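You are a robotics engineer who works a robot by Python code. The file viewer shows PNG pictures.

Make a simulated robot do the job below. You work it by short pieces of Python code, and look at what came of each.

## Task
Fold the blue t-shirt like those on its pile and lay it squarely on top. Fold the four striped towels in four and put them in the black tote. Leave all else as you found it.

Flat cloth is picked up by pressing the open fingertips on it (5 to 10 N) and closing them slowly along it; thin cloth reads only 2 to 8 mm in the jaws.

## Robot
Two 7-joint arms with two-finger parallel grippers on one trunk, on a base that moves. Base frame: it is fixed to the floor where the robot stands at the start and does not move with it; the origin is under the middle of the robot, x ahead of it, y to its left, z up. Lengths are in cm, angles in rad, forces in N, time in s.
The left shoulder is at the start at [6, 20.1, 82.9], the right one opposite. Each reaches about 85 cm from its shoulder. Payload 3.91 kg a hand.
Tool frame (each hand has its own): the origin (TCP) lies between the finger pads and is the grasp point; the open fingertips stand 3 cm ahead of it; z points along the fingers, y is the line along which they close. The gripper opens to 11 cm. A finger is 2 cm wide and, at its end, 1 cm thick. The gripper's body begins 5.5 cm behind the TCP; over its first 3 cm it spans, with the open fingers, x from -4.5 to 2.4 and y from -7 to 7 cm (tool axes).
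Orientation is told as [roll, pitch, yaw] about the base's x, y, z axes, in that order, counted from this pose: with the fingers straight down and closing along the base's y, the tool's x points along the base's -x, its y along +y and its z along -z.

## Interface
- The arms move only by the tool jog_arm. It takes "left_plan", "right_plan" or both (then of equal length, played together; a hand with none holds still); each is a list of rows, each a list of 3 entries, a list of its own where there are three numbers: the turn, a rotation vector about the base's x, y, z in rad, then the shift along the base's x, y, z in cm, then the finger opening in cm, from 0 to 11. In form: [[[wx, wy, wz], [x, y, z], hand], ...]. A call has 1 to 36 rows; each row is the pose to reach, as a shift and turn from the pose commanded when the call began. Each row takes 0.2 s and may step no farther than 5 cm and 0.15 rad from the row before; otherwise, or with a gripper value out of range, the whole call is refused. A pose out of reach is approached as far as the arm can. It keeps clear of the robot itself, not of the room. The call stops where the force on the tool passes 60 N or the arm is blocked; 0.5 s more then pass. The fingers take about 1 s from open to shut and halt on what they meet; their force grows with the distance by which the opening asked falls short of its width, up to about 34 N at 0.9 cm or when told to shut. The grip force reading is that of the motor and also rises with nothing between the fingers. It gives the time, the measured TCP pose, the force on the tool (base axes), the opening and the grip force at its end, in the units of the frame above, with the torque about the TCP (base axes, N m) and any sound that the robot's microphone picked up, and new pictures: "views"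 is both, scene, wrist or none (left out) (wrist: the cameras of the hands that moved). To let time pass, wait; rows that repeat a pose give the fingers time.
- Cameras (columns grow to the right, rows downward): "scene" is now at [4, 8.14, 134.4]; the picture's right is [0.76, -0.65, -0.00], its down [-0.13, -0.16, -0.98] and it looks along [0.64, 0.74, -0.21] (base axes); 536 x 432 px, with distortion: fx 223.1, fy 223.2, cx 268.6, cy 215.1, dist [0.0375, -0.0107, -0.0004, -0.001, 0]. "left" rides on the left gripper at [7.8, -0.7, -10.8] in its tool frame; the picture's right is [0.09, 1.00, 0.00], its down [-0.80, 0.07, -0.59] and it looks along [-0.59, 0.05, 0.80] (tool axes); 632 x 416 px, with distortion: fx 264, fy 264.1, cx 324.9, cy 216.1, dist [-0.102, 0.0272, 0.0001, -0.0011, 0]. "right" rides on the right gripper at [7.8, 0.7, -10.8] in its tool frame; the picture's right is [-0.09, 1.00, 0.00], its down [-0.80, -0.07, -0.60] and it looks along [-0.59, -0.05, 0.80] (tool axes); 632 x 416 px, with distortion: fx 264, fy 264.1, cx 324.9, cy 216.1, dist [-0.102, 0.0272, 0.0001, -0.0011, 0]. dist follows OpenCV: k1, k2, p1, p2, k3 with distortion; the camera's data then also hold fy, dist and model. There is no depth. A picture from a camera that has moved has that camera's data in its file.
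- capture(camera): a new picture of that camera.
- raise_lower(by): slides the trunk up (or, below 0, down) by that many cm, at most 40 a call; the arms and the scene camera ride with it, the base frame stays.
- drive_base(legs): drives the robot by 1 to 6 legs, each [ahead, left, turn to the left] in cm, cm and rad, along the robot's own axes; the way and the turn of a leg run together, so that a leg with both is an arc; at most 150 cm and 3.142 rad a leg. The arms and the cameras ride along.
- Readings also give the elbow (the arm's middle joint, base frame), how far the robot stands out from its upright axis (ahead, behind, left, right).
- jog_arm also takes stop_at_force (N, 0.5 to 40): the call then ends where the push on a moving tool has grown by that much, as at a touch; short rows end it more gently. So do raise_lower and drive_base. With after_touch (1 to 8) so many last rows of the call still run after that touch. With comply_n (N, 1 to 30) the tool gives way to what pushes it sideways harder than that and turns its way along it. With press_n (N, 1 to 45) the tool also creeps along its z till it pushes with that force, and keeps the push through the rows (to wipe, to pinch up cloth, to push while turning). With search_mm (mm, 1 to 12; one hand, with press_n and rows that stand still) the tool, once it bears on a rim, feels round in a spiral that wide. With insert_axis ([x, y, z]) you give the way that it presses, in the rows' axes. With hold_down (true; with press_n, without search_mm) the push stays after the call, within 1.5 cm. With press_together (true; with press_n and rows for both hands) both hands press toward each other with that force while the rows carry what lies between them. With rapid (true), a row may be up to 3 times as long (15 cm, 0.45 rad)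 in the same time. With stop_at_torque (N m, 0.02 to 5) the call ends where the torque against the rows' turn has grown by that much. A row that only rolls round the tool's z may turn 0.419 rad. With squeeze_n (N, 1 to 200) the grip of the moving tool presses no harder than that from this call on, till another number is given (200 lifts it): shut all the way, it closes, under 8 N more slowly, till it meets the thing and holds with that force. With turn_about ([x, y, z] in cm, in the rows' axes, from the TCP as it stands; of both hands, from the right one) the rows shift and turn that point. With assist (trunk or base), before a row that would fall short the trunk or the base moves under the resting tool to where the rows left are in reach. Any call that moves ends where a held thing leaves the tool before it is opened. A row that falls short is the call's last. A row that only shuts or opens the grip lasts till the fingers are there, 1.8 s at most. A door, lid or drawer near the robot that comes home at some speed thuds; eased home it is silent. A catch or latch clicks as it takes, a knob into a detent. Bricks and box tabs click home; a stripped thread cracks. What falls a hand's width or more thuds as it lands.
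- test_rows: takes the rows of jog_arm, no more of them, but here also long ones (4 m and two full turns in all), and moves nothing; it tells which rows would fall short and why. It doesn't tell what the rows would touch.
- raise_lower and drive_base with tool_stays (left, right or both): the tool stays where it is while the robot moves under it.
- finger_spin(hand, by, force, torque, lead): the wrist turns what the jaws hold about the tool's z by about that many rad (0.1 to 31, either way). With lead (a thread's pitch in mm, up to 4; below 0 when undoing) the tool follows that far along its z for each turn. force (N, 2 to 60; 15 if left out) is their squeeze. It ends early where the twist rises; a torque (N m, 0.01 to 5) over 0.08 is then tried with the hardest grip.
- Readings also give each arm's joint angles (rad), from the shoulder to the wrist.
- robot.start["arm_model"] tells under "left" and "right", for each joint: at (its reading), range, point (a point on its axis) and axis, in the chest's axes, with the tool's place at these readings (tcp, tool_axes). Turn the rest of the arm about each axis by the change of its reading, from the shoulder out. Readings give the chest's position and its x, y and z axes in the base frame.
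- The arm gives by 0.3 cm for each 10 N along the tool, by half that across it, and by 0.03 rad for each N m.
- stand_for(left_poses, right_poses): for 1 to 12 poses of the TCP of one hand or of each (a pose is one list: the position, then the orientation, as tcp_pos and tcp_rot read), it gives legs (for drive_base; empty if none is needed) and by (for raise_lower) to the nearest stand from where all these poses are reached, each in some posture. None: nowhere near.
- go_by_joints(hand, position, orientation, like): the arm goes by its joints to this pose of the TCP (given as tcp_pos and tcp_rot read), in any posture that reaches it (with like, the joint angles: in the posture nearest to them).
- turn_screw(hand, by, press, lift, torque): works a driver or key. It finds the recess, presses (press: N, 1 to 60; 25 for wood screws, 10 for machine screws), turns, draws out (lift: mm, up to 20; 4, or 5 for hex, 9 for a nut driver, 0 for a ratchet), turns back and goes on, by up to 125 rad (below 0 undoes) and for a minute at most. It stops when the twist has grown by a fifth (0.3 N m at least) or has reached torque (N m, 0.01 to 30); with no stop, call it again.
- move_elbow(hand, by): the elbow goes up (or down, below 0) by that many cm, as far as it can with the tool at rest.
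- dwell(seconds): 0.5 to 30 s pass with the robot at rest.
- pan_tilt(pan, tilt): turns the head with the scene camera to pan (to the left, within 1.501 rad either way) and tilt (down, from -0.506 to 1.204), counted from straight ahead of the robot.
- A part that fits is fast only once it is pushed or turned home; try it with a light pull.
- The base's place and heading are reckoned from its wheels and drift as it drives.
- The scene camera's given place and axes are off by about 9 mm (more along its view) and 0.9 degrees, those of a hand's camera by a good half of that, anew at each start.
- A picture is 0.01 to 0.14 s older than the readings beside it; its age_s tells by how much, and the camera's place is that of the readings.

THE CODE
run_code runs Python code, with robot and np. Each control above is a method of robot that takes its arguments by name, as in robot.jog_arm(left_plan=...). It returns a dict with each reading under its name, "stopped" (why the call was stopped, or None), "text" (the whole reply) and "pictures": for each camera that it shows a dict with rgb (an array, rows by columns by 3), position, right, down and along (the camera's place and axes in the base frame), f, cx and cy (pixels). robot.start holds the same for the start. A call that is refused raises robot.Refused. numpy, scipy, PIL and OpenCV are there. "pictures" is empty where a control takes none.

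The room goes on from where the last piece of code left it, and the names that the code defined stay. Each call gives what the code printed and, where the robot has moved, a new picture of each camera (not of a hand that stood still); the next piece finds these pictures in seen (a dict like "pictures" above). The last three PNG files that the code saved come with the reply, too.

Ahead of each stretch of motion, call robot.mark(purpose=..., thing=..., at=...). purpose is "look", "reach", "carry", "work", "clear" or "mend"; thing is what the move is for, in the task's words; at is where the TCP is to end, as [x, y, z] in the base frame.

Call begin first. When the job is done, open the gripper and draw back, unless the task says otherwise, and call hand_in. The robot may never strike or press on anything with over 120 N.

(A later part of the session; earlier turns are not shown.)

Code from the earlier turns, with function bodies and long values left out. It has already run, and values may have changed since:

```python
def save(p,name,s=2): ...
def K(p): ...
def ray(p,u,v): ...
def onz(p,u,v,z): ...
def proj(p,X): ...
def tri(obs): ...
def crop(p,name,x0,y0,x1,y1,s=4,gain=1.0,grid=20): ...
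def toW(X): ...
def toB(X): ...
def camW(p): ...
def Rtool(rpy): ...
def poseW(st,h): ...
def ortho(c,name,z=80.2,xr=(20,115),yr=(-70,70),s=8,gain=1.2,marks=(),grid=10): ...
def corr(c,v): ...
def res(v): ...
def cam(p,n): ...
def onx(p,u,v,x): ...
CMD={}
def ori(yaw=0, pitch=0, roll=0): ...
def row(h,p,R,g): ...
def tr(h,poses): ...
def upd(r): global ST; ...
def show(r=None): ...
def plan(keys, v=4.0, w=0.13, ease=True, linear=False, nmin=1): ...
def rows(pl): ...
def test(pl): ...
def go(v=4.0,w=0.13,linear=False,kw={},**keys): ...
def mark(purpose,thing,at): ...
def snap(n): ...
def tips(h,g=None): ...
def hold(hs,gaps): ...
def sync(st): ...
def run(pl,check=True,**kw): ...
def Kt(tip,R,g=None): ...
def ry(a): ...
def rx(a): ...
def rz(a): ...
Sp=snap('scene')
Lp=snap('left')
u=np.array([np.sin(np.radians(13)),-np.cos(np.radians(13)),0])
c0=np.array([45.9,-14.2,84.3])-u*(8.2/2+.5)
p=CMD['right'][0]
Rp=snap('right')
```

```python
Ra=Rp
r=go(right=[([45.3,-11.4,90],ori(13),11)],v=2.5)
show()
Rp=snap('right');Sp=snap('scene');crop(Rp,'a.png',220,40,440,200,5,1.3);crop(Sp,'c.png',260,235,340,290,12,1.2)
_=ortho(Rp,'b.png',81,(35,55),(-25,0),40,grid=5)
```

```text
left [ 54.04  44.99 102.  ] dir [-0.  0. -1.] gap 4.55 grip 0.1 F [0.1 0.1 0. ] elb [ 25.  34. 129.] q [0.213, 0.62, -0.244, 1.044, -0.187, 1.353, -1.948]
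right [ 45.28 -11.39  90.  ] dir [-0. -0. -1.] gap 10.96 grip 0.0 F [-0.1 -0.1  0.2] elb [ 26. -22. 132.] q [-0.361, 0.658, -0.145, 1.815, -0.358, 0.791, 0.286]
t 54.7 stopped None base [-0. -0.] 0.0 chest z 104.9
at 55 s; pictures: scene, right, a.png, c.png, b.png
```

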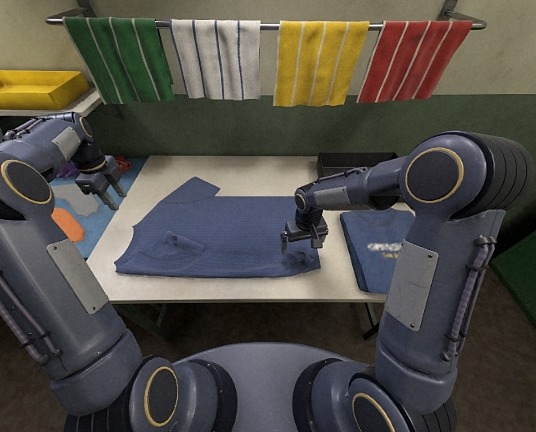

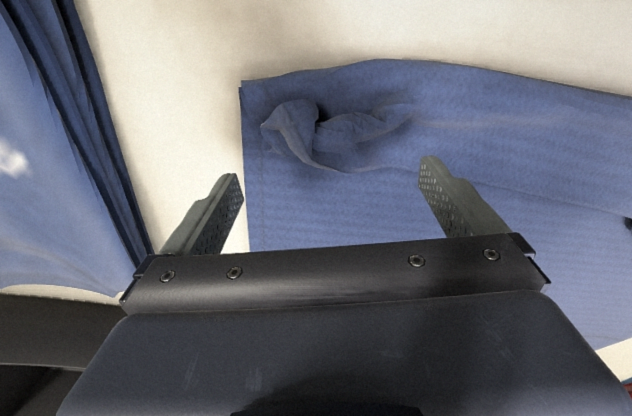

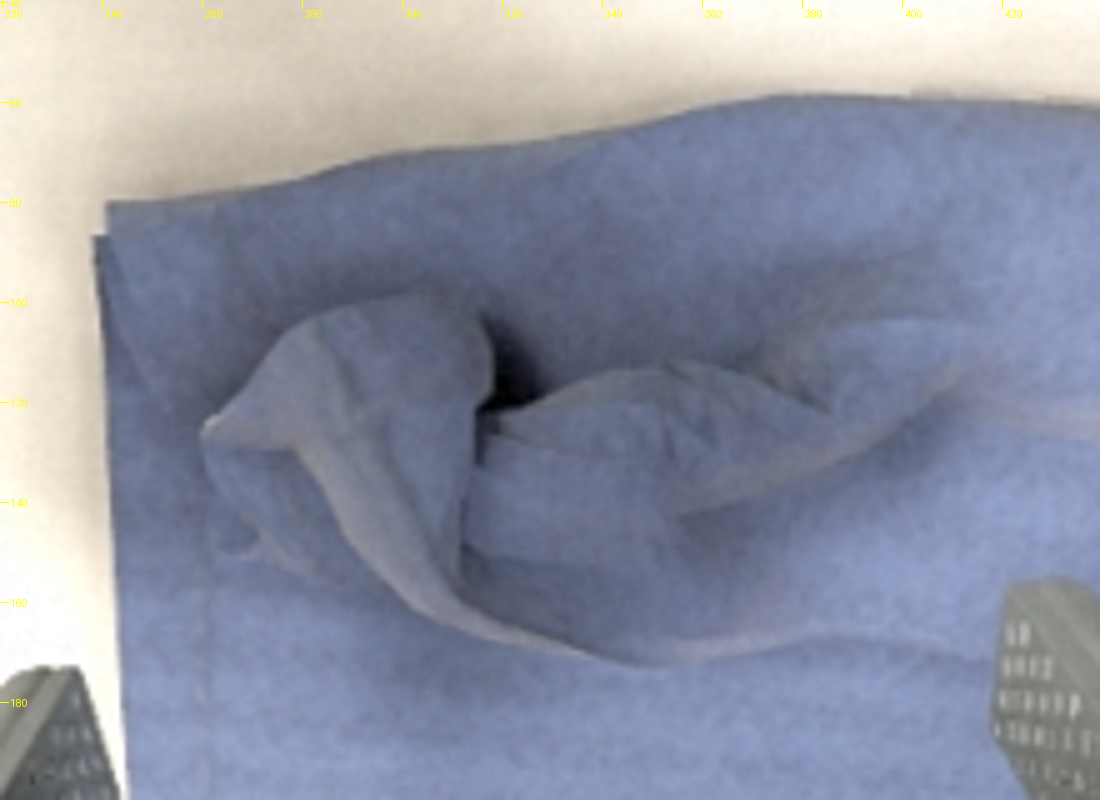

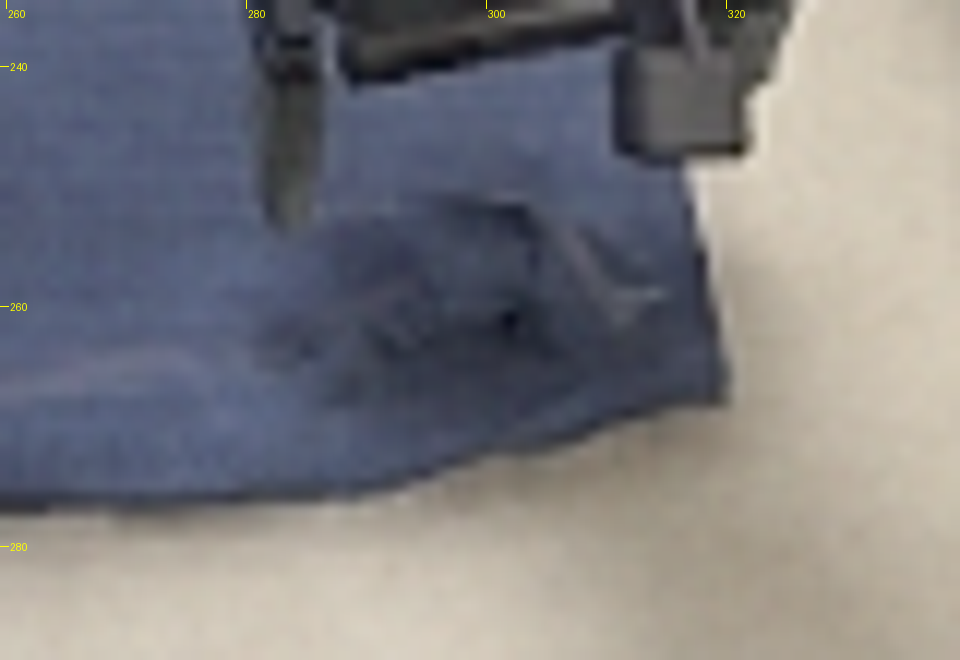

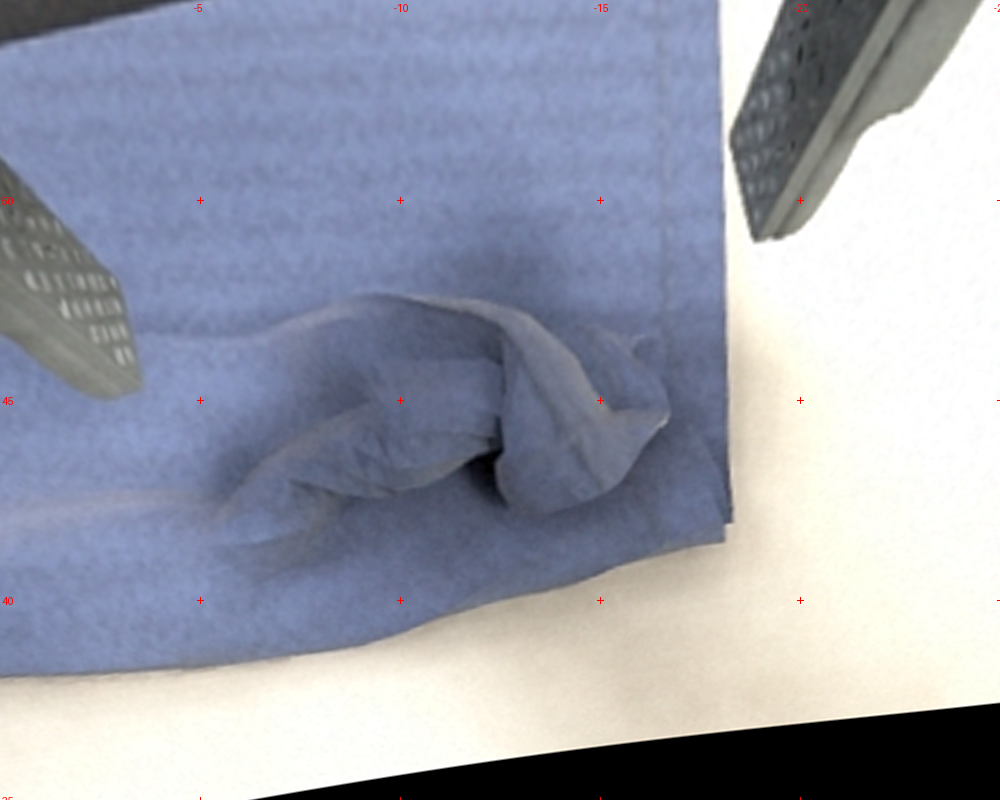

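```python
for n,o in dict(tip=[(Ra,231,164),(Rp,260,125),(Sp,314.5,259)],top=[(Ra,252,143),(Rp,281,105),(Sp,311.5,261)],junc=[(Ra,300,214),(Rp,312,156),(Sp,303.5,252)],kink=[(Ra,254,170),(Rp,279,129)],pocket=[(Ra,303,163),(Rp,316,122),(Sp,302,261)],far=[(Ra,345,226),(Rp,347,172)]).items():
    X,e=tri(o);print(n,X.round(1),np.round(e,2),tri(o[:2])[0].round(1))
```

```text
tip [ 44.4 -16.5  81.5] [0.13 0.08 0.16] [ 44.2 -16.5  82. ]
top [ 42.1 -14.8  84. ] [0.04 0.02 0.05] [ 42.  -14.8  84.3]
junc [ 45.1 -12.4  84.6] [0.06 0.09 0.09] [ 44.8 -12.5  85.1]
kink [ 44.1 -15.   82.8] [0.01 0.01] [ 44.1 -15.   82.8]
pocket [ 44.1 -12.5  80.4] [0.35 0.21 0.22] [ 43.  -12.5  83.6]
far [46.4 -9.9 83.5] [0.11 0.11] [46.4 -9.9 83.5]
at 55 s; pictures: none, as the robot has not moved
```

```python
mark('mend','blue t-shirt: pull the pleat out of the near hem corner',[44,-15.3,84.8])
r=go(right=[([44.2,-15,90.5],ori(60),6.5),([43.8,-15.4,88.5],ori(90),5.2),([43.8,-15.4,84.7],ori(90),5.2)],v=3,w=0.145)
Rp=snap('right');crop(Rp,'a.png',220,60,440,260,4,1.3)
r=run(hold(['right'],[0]),check=False,squeeze_n=10)
show()
r=go(right=[Kt([42.5,-16.3,86],ori(90),0),Kt([39,-17,90.5],ori(90),0),Kt([36.5,-17.3,93],ori(90),0)],v=2)
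show()
Rp=snap('right');Sp=snap('scene');crop(Rp,'b.png',180,20,480,260,4,1.3);crop(Sp,'c.png',240,215,350,300,9,1.2)
```

```text
left [ 54.03  44.98 102.  ] dir [-0.  0. -1.] gap 4.55 grip 0.0 F [0.1 0.3 0. ] elb [ 25.  34. 129.] q [0.213, 0.62, -0.244, 1.044, -0.187, 1.351, -1.948]
right [ 43.79 -15.48  84.72] dir [-0.    0.01 -1.  ] gap 0.35 grip 12.4 F [-0.1  0.1  0.4] elb [ 28. -28. 129.] q [-0.037, 0.703, 0.096, 1.911, -0.668, 0.688, -0.899]
t 61.6 stopped None base [-0. -0.] 0.0 chest z 104.9
left [ 54.04  44.97 102.  ] dir [-0.  0. -1.] gap 4.55 grip 0.0 F [0.  0.1 0.1] elb [ 25.  34. 129.] q [0.213, 0.621, -0.244, 1.042, -0.187, 1.353, -1.948]
right [ 36.55 -17.28  95.97] dir [ 0.  0. -1.] gap 0.35 grip 11.8 F [ 0.1  0.2 -0.3] elb [ 16. -31. 136.] q [-0.031, 0.274, 0.204, 2.108, -0.506, 0.908, -0.993]
t 63.9 stopped None base [-0. -0.] 0.0 chest z 104.9
at 64 s; pictures: scene, right, a.png, b.png, c.png
```

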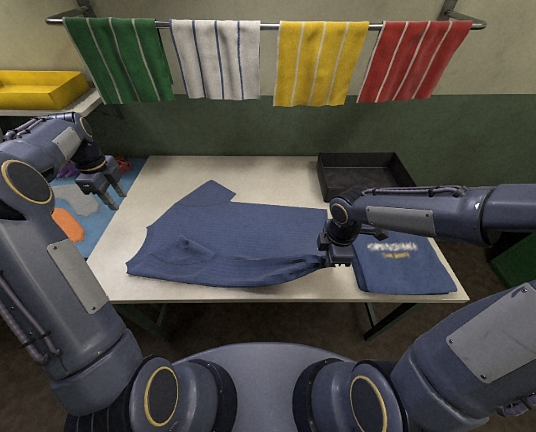

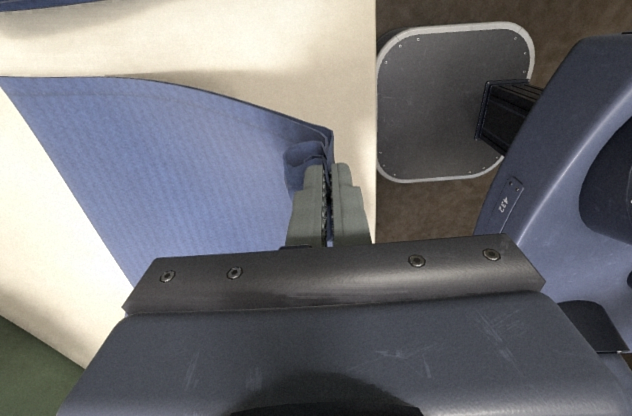

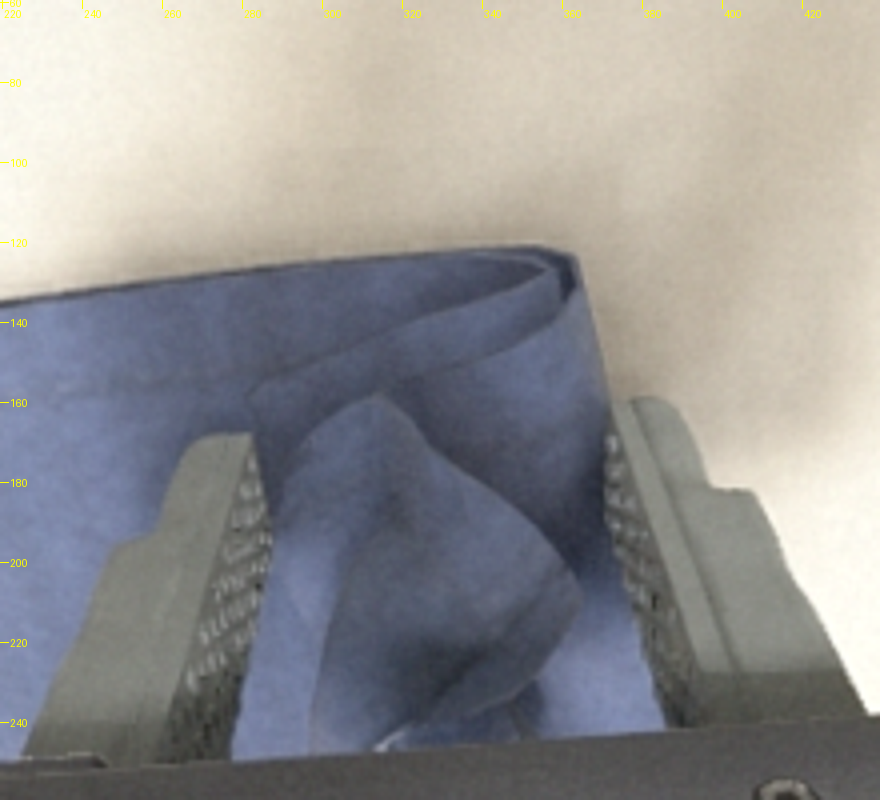

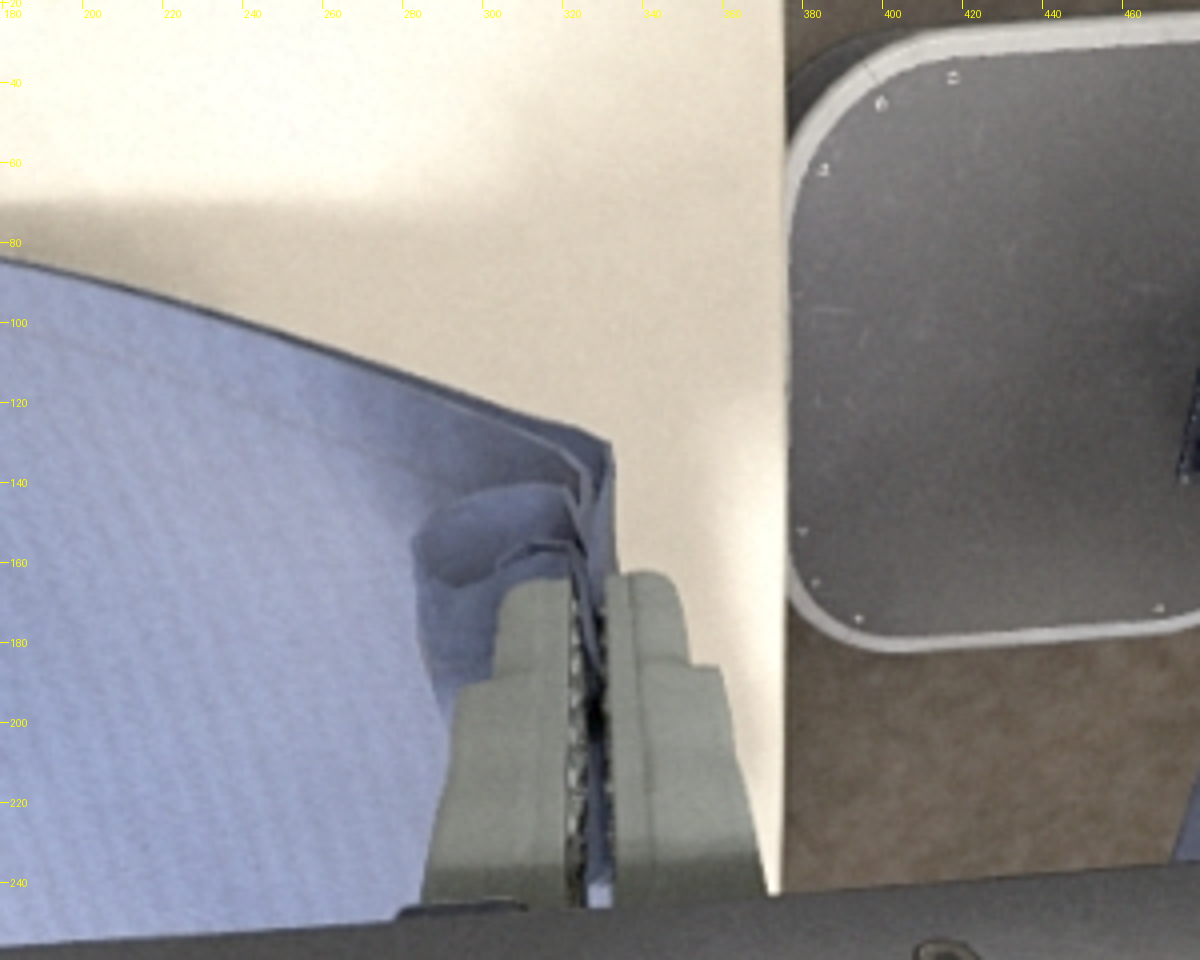

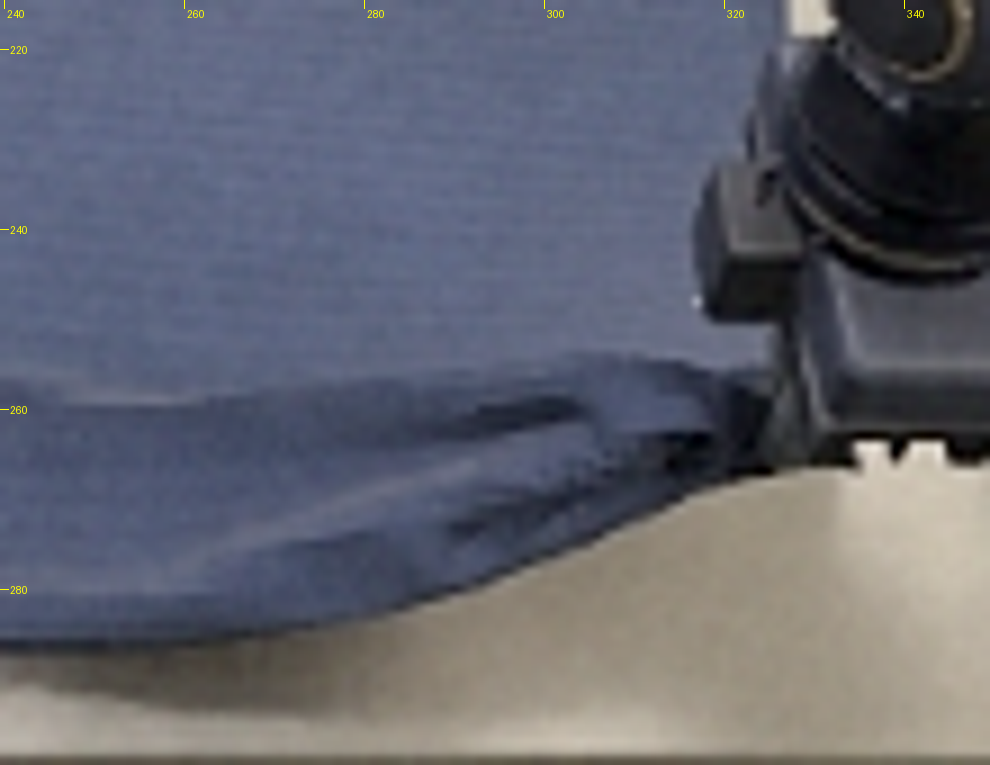

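```python
Lp=snap('left')
_=ortho(Sp,'a.png',80.4)
crop(Lp,'b.png',150,0,600,260,3,1.2)
crop(Rp,'c.png',265,110,365,250,8,1.3)
```

```text
at 64 s; pictures: a.png, b.png, c.png
```

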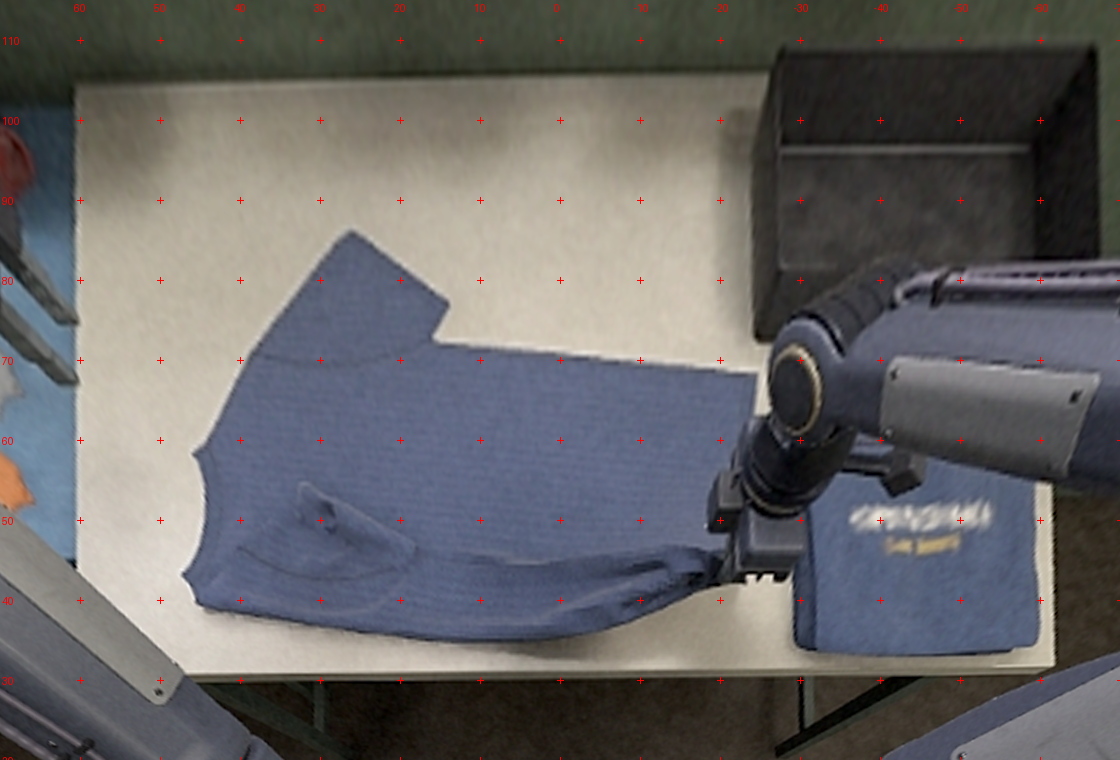

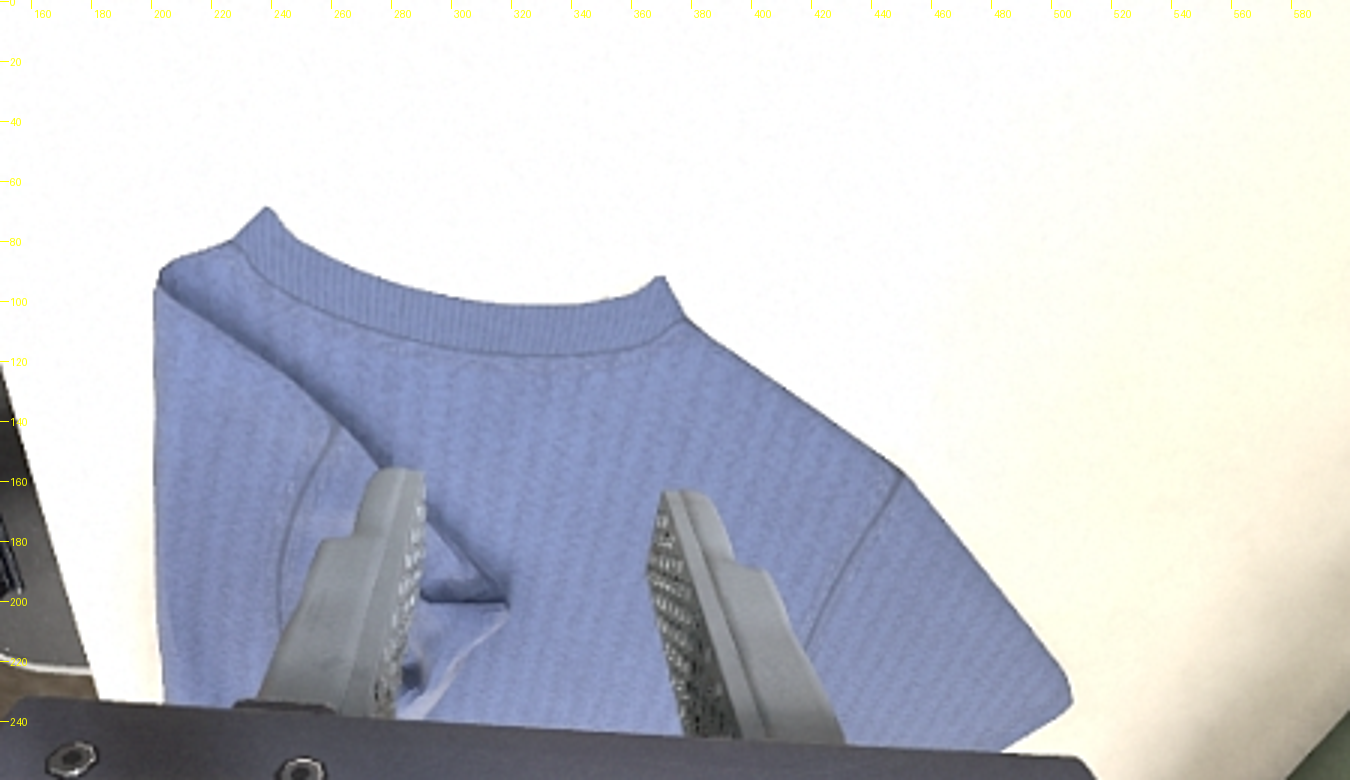

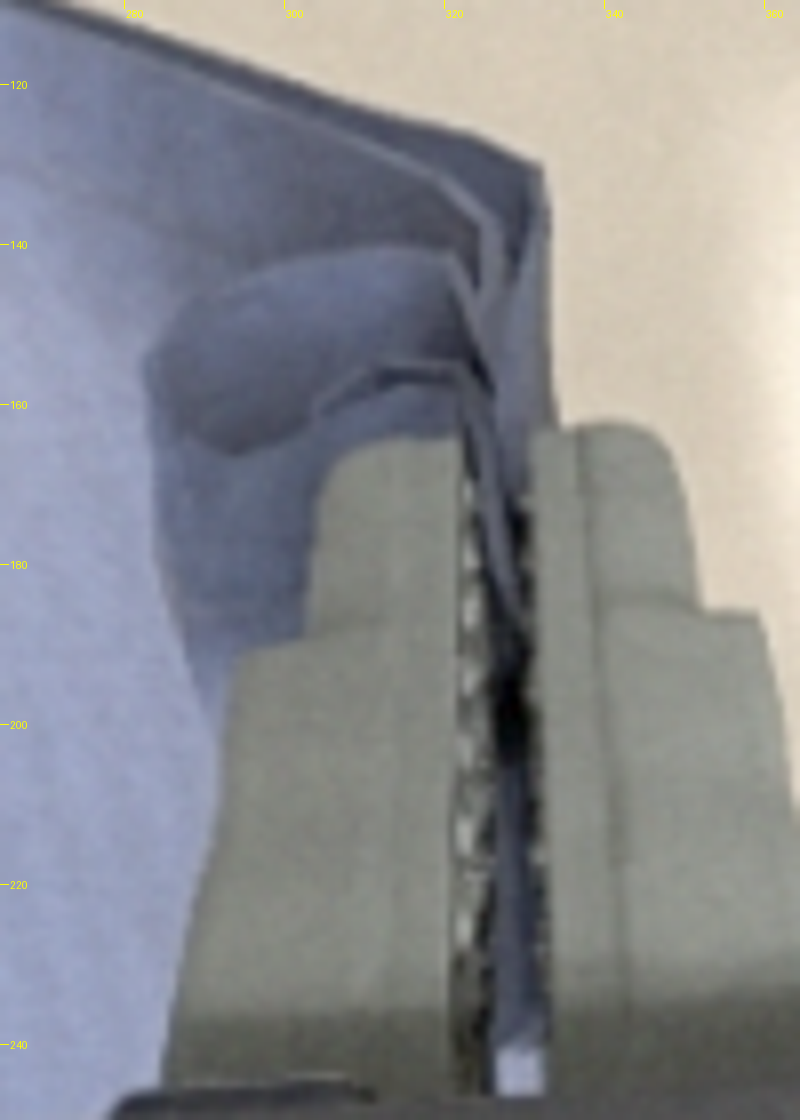

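```python
r=go(right=[Kt([34.5,-18.3,87.5],ry(10)@ori(90),0),Kt([34.3,-19,83.2],ry(25)@ori(90),0),Kt([34.8,-19,83.2],ry(25)@ori(90),4),Kt([36,-19,90],ry(10)@ori(90),4)],v=2.2)
show()
Rp=snap('right');Sp=snap('scene');crop(Rp,'a.png',180,40,480,260,4,1.3);crop(Sp,'b.png',240,215,350,310,9,1.2)
```

```text
left [ 54.05  44.96 102.  ] dir [-0.  0. -1.] gap 4.55 grip 0.0 F [ 0.1 -0.1  0.1] elb [ 25.  34. 129.] q [0.213, 0.621, -0.244, 1.042, -0.187, 1.353, -1.948]
right [ 36.56 -18.96  92.98] dir [-0.17 -0.01 -0.98] gap 4.03 grip 0.0 F [-0.2 -0.   0. ] elb [ 20. -31. 134.] q [0.035, 0.41, 0.18, 2.023, -0.471, 1.002, -1.089]
t 67.0 stopped None base [ 0. -0.] 0.0 chest z 104.9
at 67 s; pictures: scene, right, a.png, b.png
```

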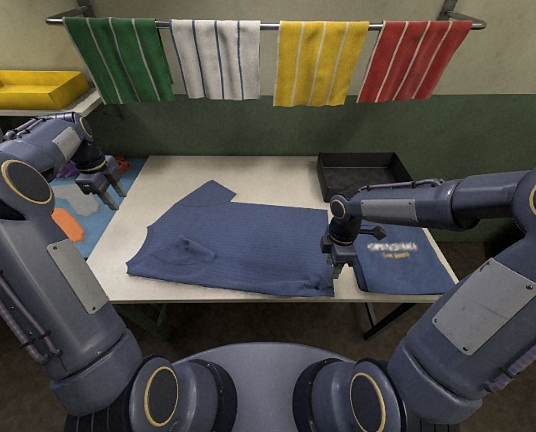

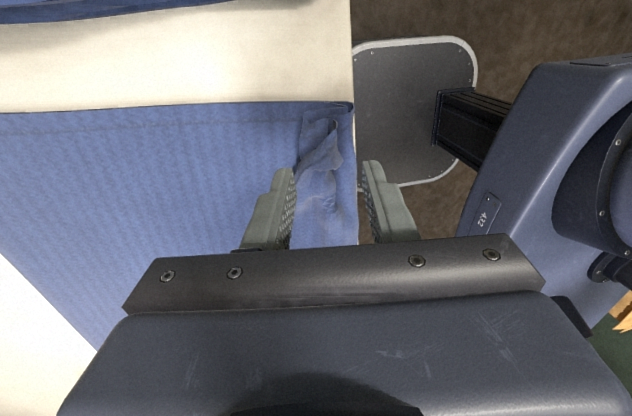

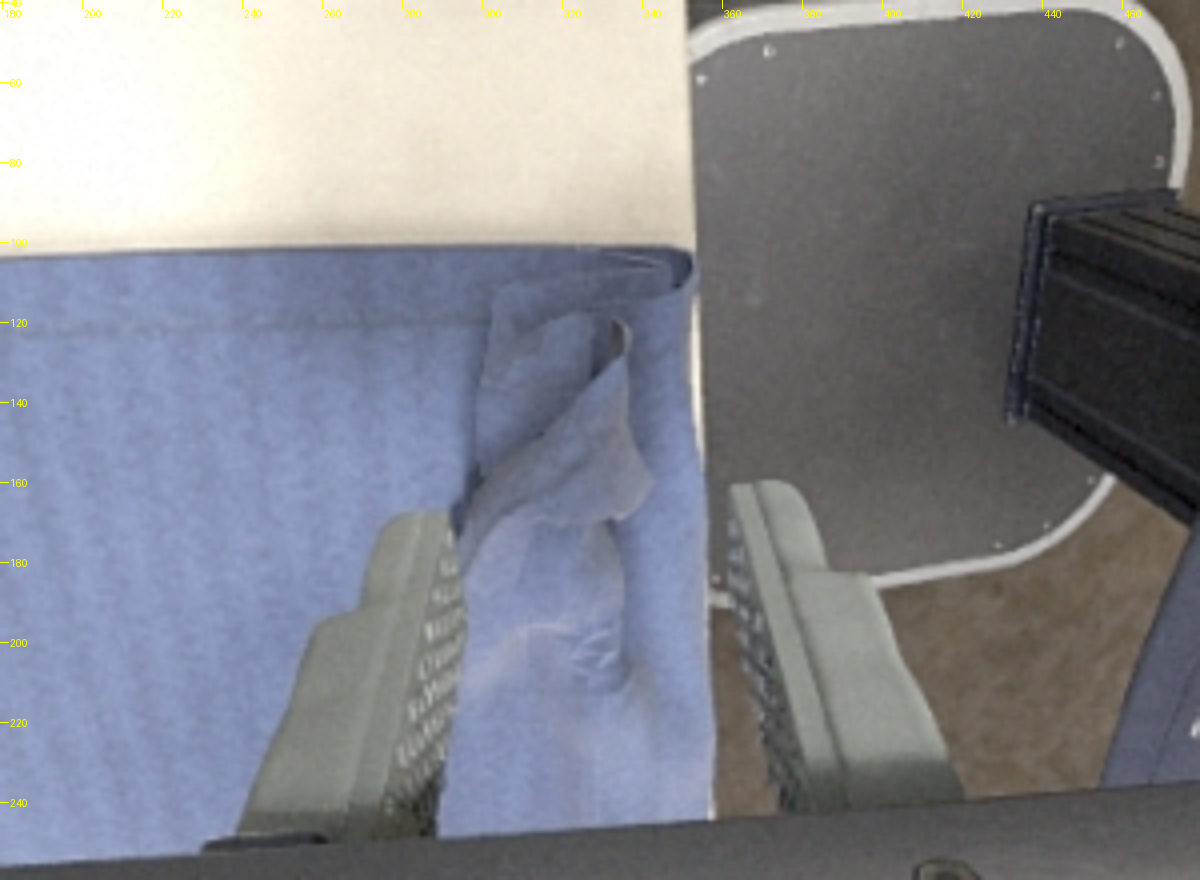

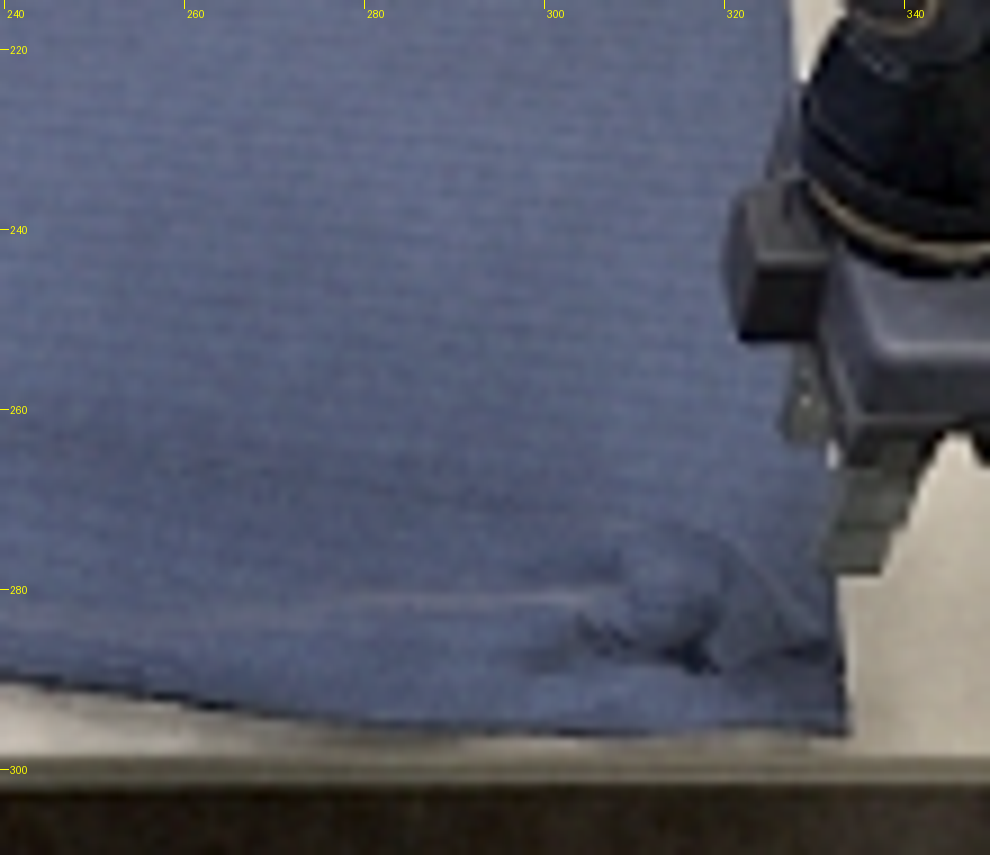

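```python
for n,o in dict(tip=[(Rp,335,122),(Sp,329,286)],top=[(Rp,343,160),(Sp,320,289)],seam=[(Rp,300,165),(Sp,319,275)],pocket=[(Rp,333,170),(Sp,317,287)],crink=[(Rp,330,205),(Sp,305,285)],fold=[(Rp,353,108),(Sp,333.5,295.5)]).items():
    X,e=tri(o);print(n,X.round(1),np.round(e,2))
crop(Rp,'a.png',275,90,375,230,8,1.0)
_=ortho(Sp,'b.png',80.4)
```

```text
tip [ 34.3 -19.7  82.3] [0.34 0.34]
top [ 33.5 -16.5  82.4] [0.04 0.04]
seam [ 37.6 -16.8  83.1] [0.16 0.16]
pocket [ 34.3 -15.6  82.2] [0.18 0.18]
crink [ 34.9 -12.   82.3] [0.21 0.21]
fold [ 32.1 -20.6  81. ] [0.05 0.05]
at 67 s; pictures: a.png, b.png
```

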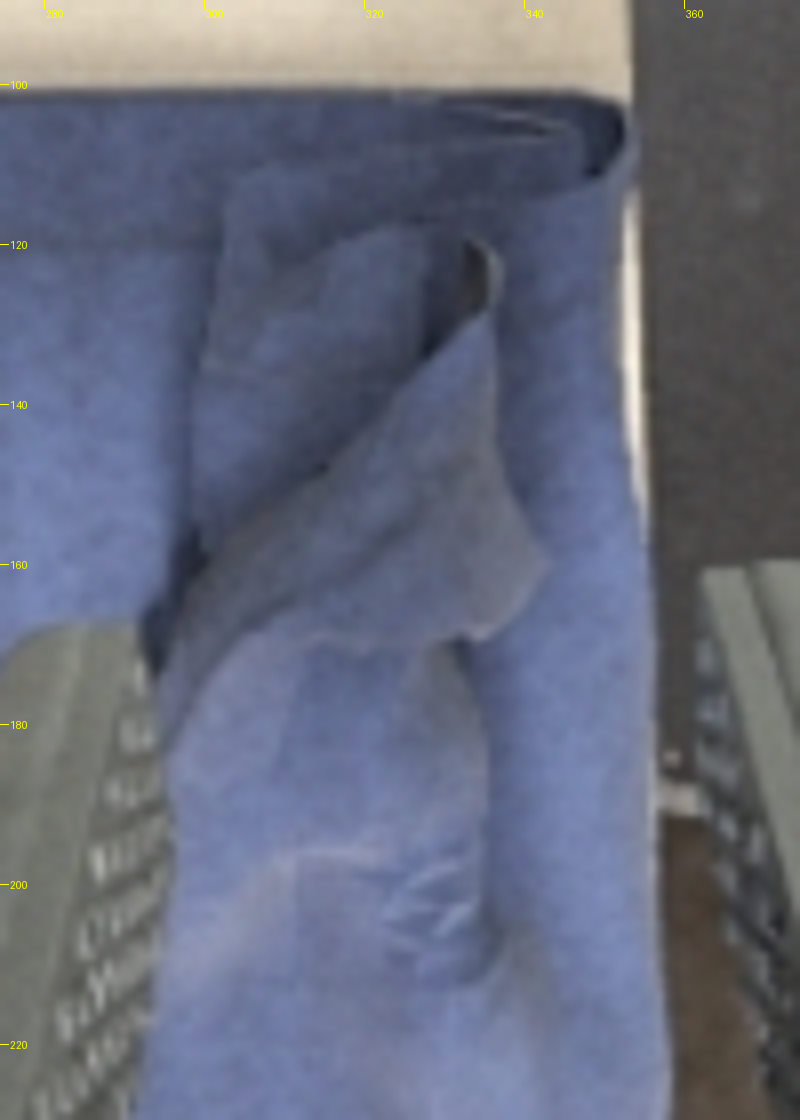

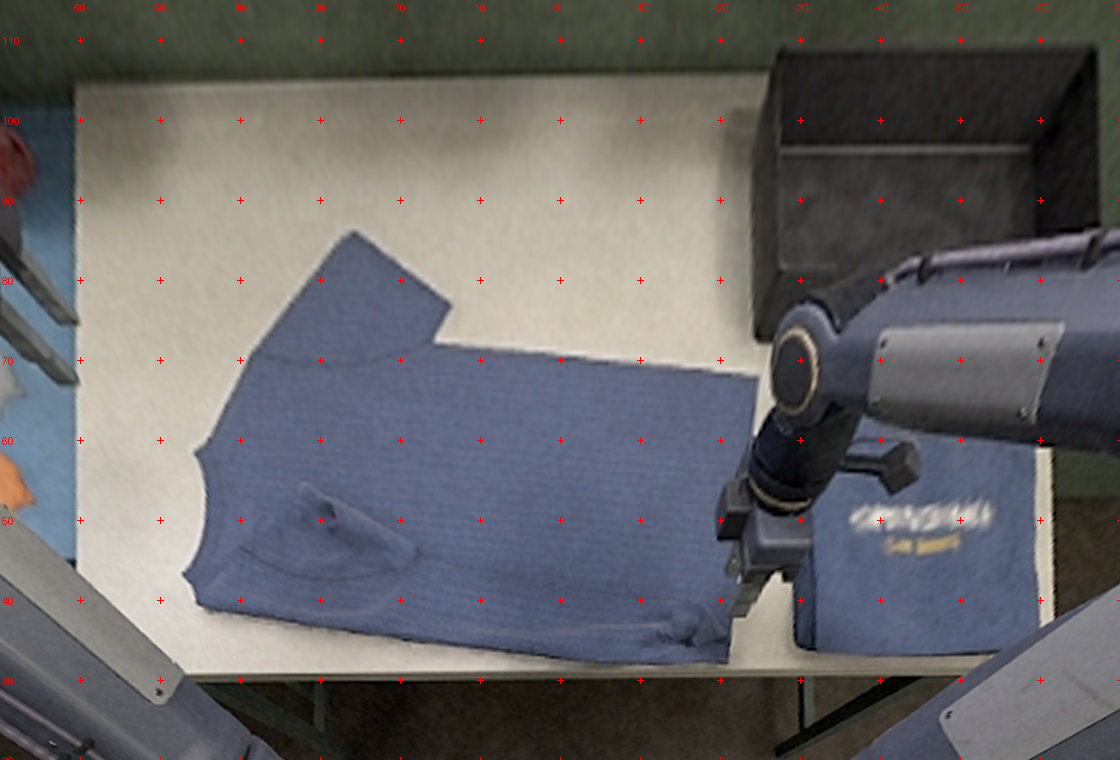

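```python
mark('reach','blue t-shirt: far sleeve and far hem corner',[83,26,83.2])
r=upd(robot.raise_lower(by=7))
r=upd(robot.drive_base(legs=[[17,3,0]]))
show()
r=go(left=[([73,36,95],ori(-95),3.8),([76,29,88],ori(-96),3.8),([82.5,26.3,86.3],ori(-96),3.8)],right=[([59,-18,95],ori(86),3.8),([63,-20,90.5],ori(84),3.8),([65.3,-20.7,87.5],ori(84),3.8)],v=4)
show()
Sp=snap('scene');Lp=snap('left');Rp=snap('right')
_=ortho(Lp,'a.png',80.2,(65,95),(10,45),22,marks=tips('left'),grid=5)
_=ortho(Rp,'b.png',80.2,(52,82),(-35,0),22,marks=tips('right'),grid=5)
_=ortho(Sp,'c.png',80.2)
```

```text
left [ 71.19  47.99 108.96] dir [-0.  0. -1.] gap 4.55 grip 0.0 F [0.1 0.1 0.1] elb [ 43.  36. 136.] q [0.195, 0.623, -0.276, 1.044, -0.166, 1.349, -1.958]
right [ 53.79 -16.    99.93] dir [-0.18 -0.01 -0.98] gap 4.03 grip 0.0 F [ 0.1 -0.   0.2] elb [ 37. -28. 141.] q [0.042, 0.412, 0.187, 2.023, -0.475, 1.004, -1.087]
t 70.2 stopped None base [17.8  2.8] 0.006 chest z 111.91
left [82.44 26.26 86.39] dir [-0. -0. -1.] gap 3.83 grip 0.1 F [ 0.2 -0.1  0.1] elb [ 55.  27. 123.] q [0.0, 1.227, -0.187, 0.857, -0.199, 1.051, -1.642]
right [ 65.18 -20.8   87.52] dir [ 0.  0. -1.] gap 3.71 grip 0.1 F [-0.1  0.   0.4] elb [ 48. -29. 133.] q [0.155, 0.798, 0.049, 1.751, -0.654, 0.656, -1.045]
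t 72.9 stopped None base [17.8  2.8] 0.006 chest z 111.92
at 73 s; pictures: scene, right, left, a.png, b.png, c.png
```

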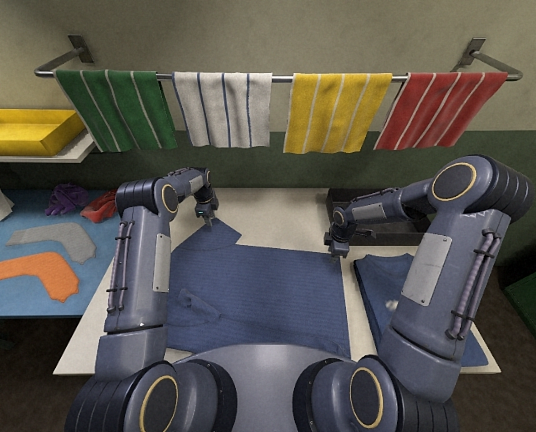

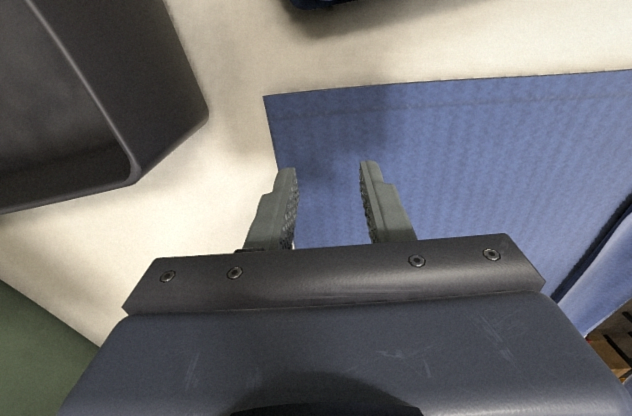

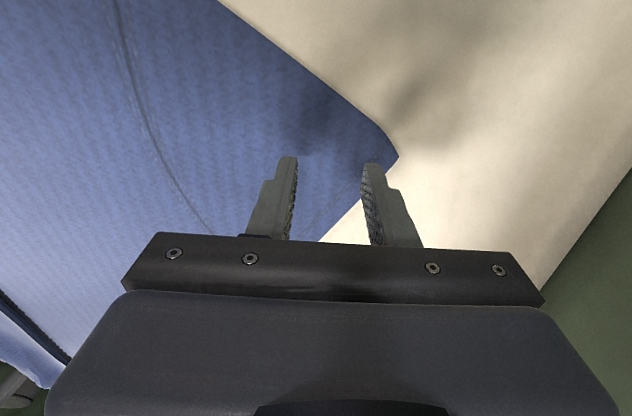

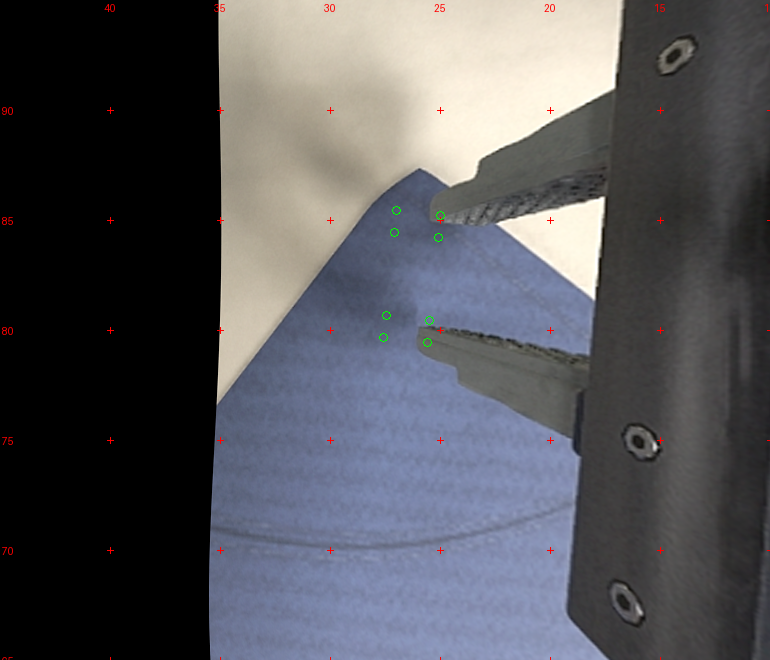

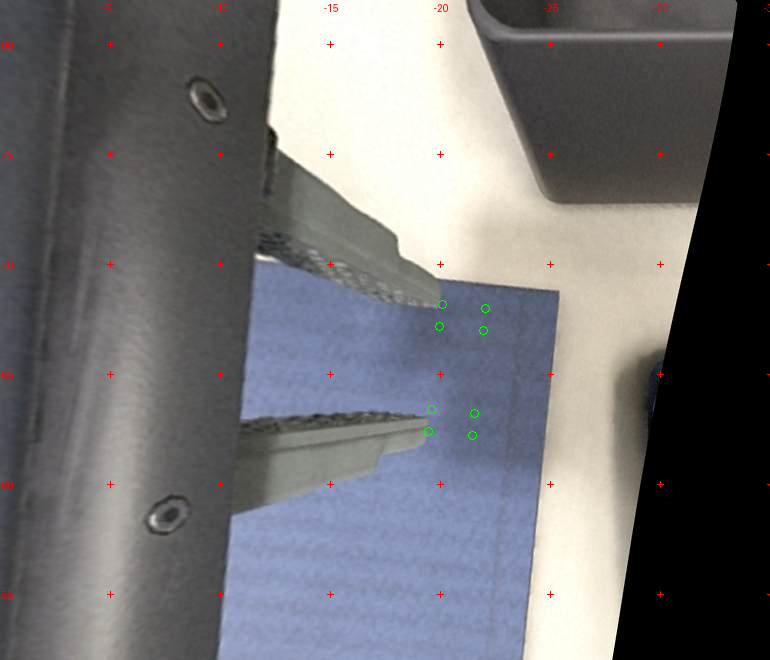

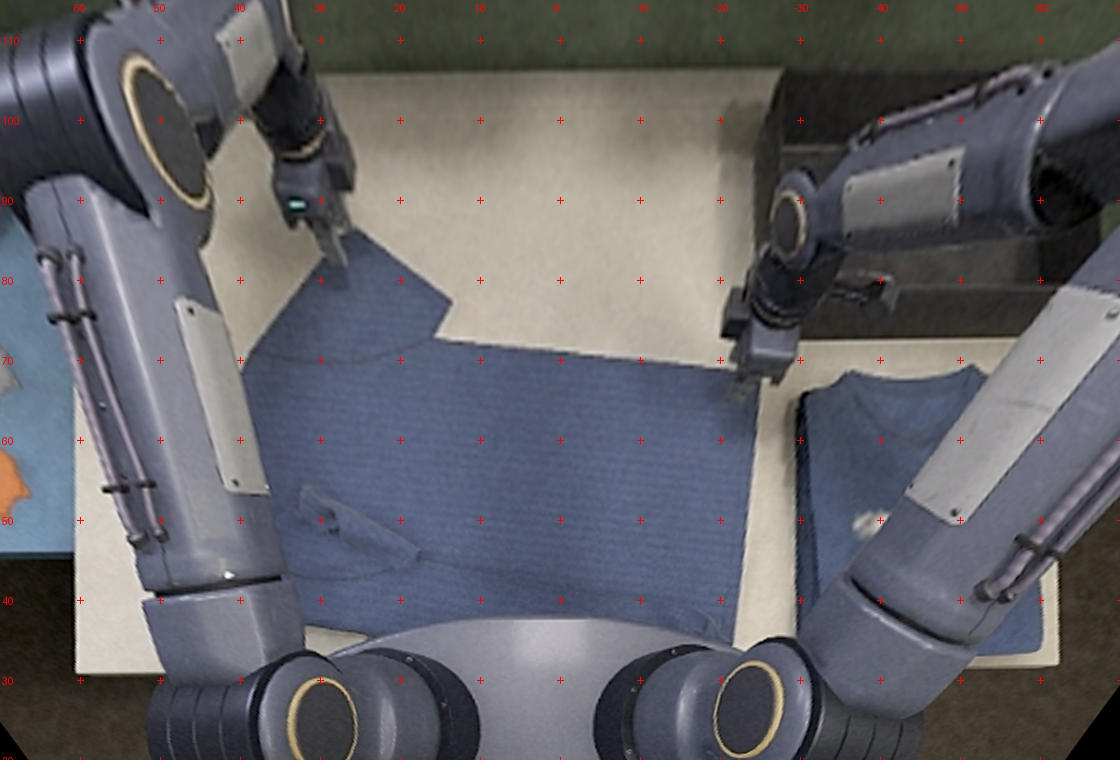

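```python
def pinch(hs,w,shift=None,press=6,n0=5,n=7,sq=12):
    r=run(hold(hs,[w]*n0),check=False,press_n=press)
    print('pressed',[(h,round(CMD[h][0][2],2),r[h+'_force'][2]) for h in hs])
    pl={}
    for h in hs:
        p,R,_=CMD[h];s=np.array(shift[h],float) if shift else 0.3*R[:,1]
        pl[h]=[(p+s*t,R,w*(1-t)) for t in np.linspace(1/n,1,n)]+[(p+s,R,0)]
    r=run(pl,check=False,press_n=press,squeeze_n=sq)
    show();return r
r=go(left=[([83.8,26.2,83.6],ori(-96),3.8)],right=[([66.2,-20.8,83.6],ori(84),3.8)],v=2)
r=pinch(['left','right'],3.8,shift={'left':[-.3,0,0],'right':[-.3,0,0]})
Lp=snap('left');Rp=snap('right')
crop(Lp,'a.png',220,60,440,260,4,1.4);crop(Rp,'b.png',220,60,440,260,4,1.4)
```

```text
pressed [('left', np.float64(83.13), 6.0), ('right', np.float64(83.21), 6.0)]
left [83.6  26.18 83.13] dir [ 0.01 -0.   -1.  ] gap 0.38 grip 13.8 F [0.7 0.1 5.6] elb [ 56.  27. 119.] q [0.028, 1.326, -0.178, 0.752, -0.201, 1.04, -1.649]
right [ 66.01 -20.79  83.21] dir [-0.  0. -1.] gap 0.46 grip 14.0 F [-0.7  0.3  6.7] elb [ 50. -28. 130.] q [0.166, 0.918, 0.019, 1.688, -0.682, 0.592, -1.031]
t 80.6 stopped None base [17.8  2.8] 0.006 chest z 111.92
at 81 s; pictures: scene, right, left, a.png, b.png
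```

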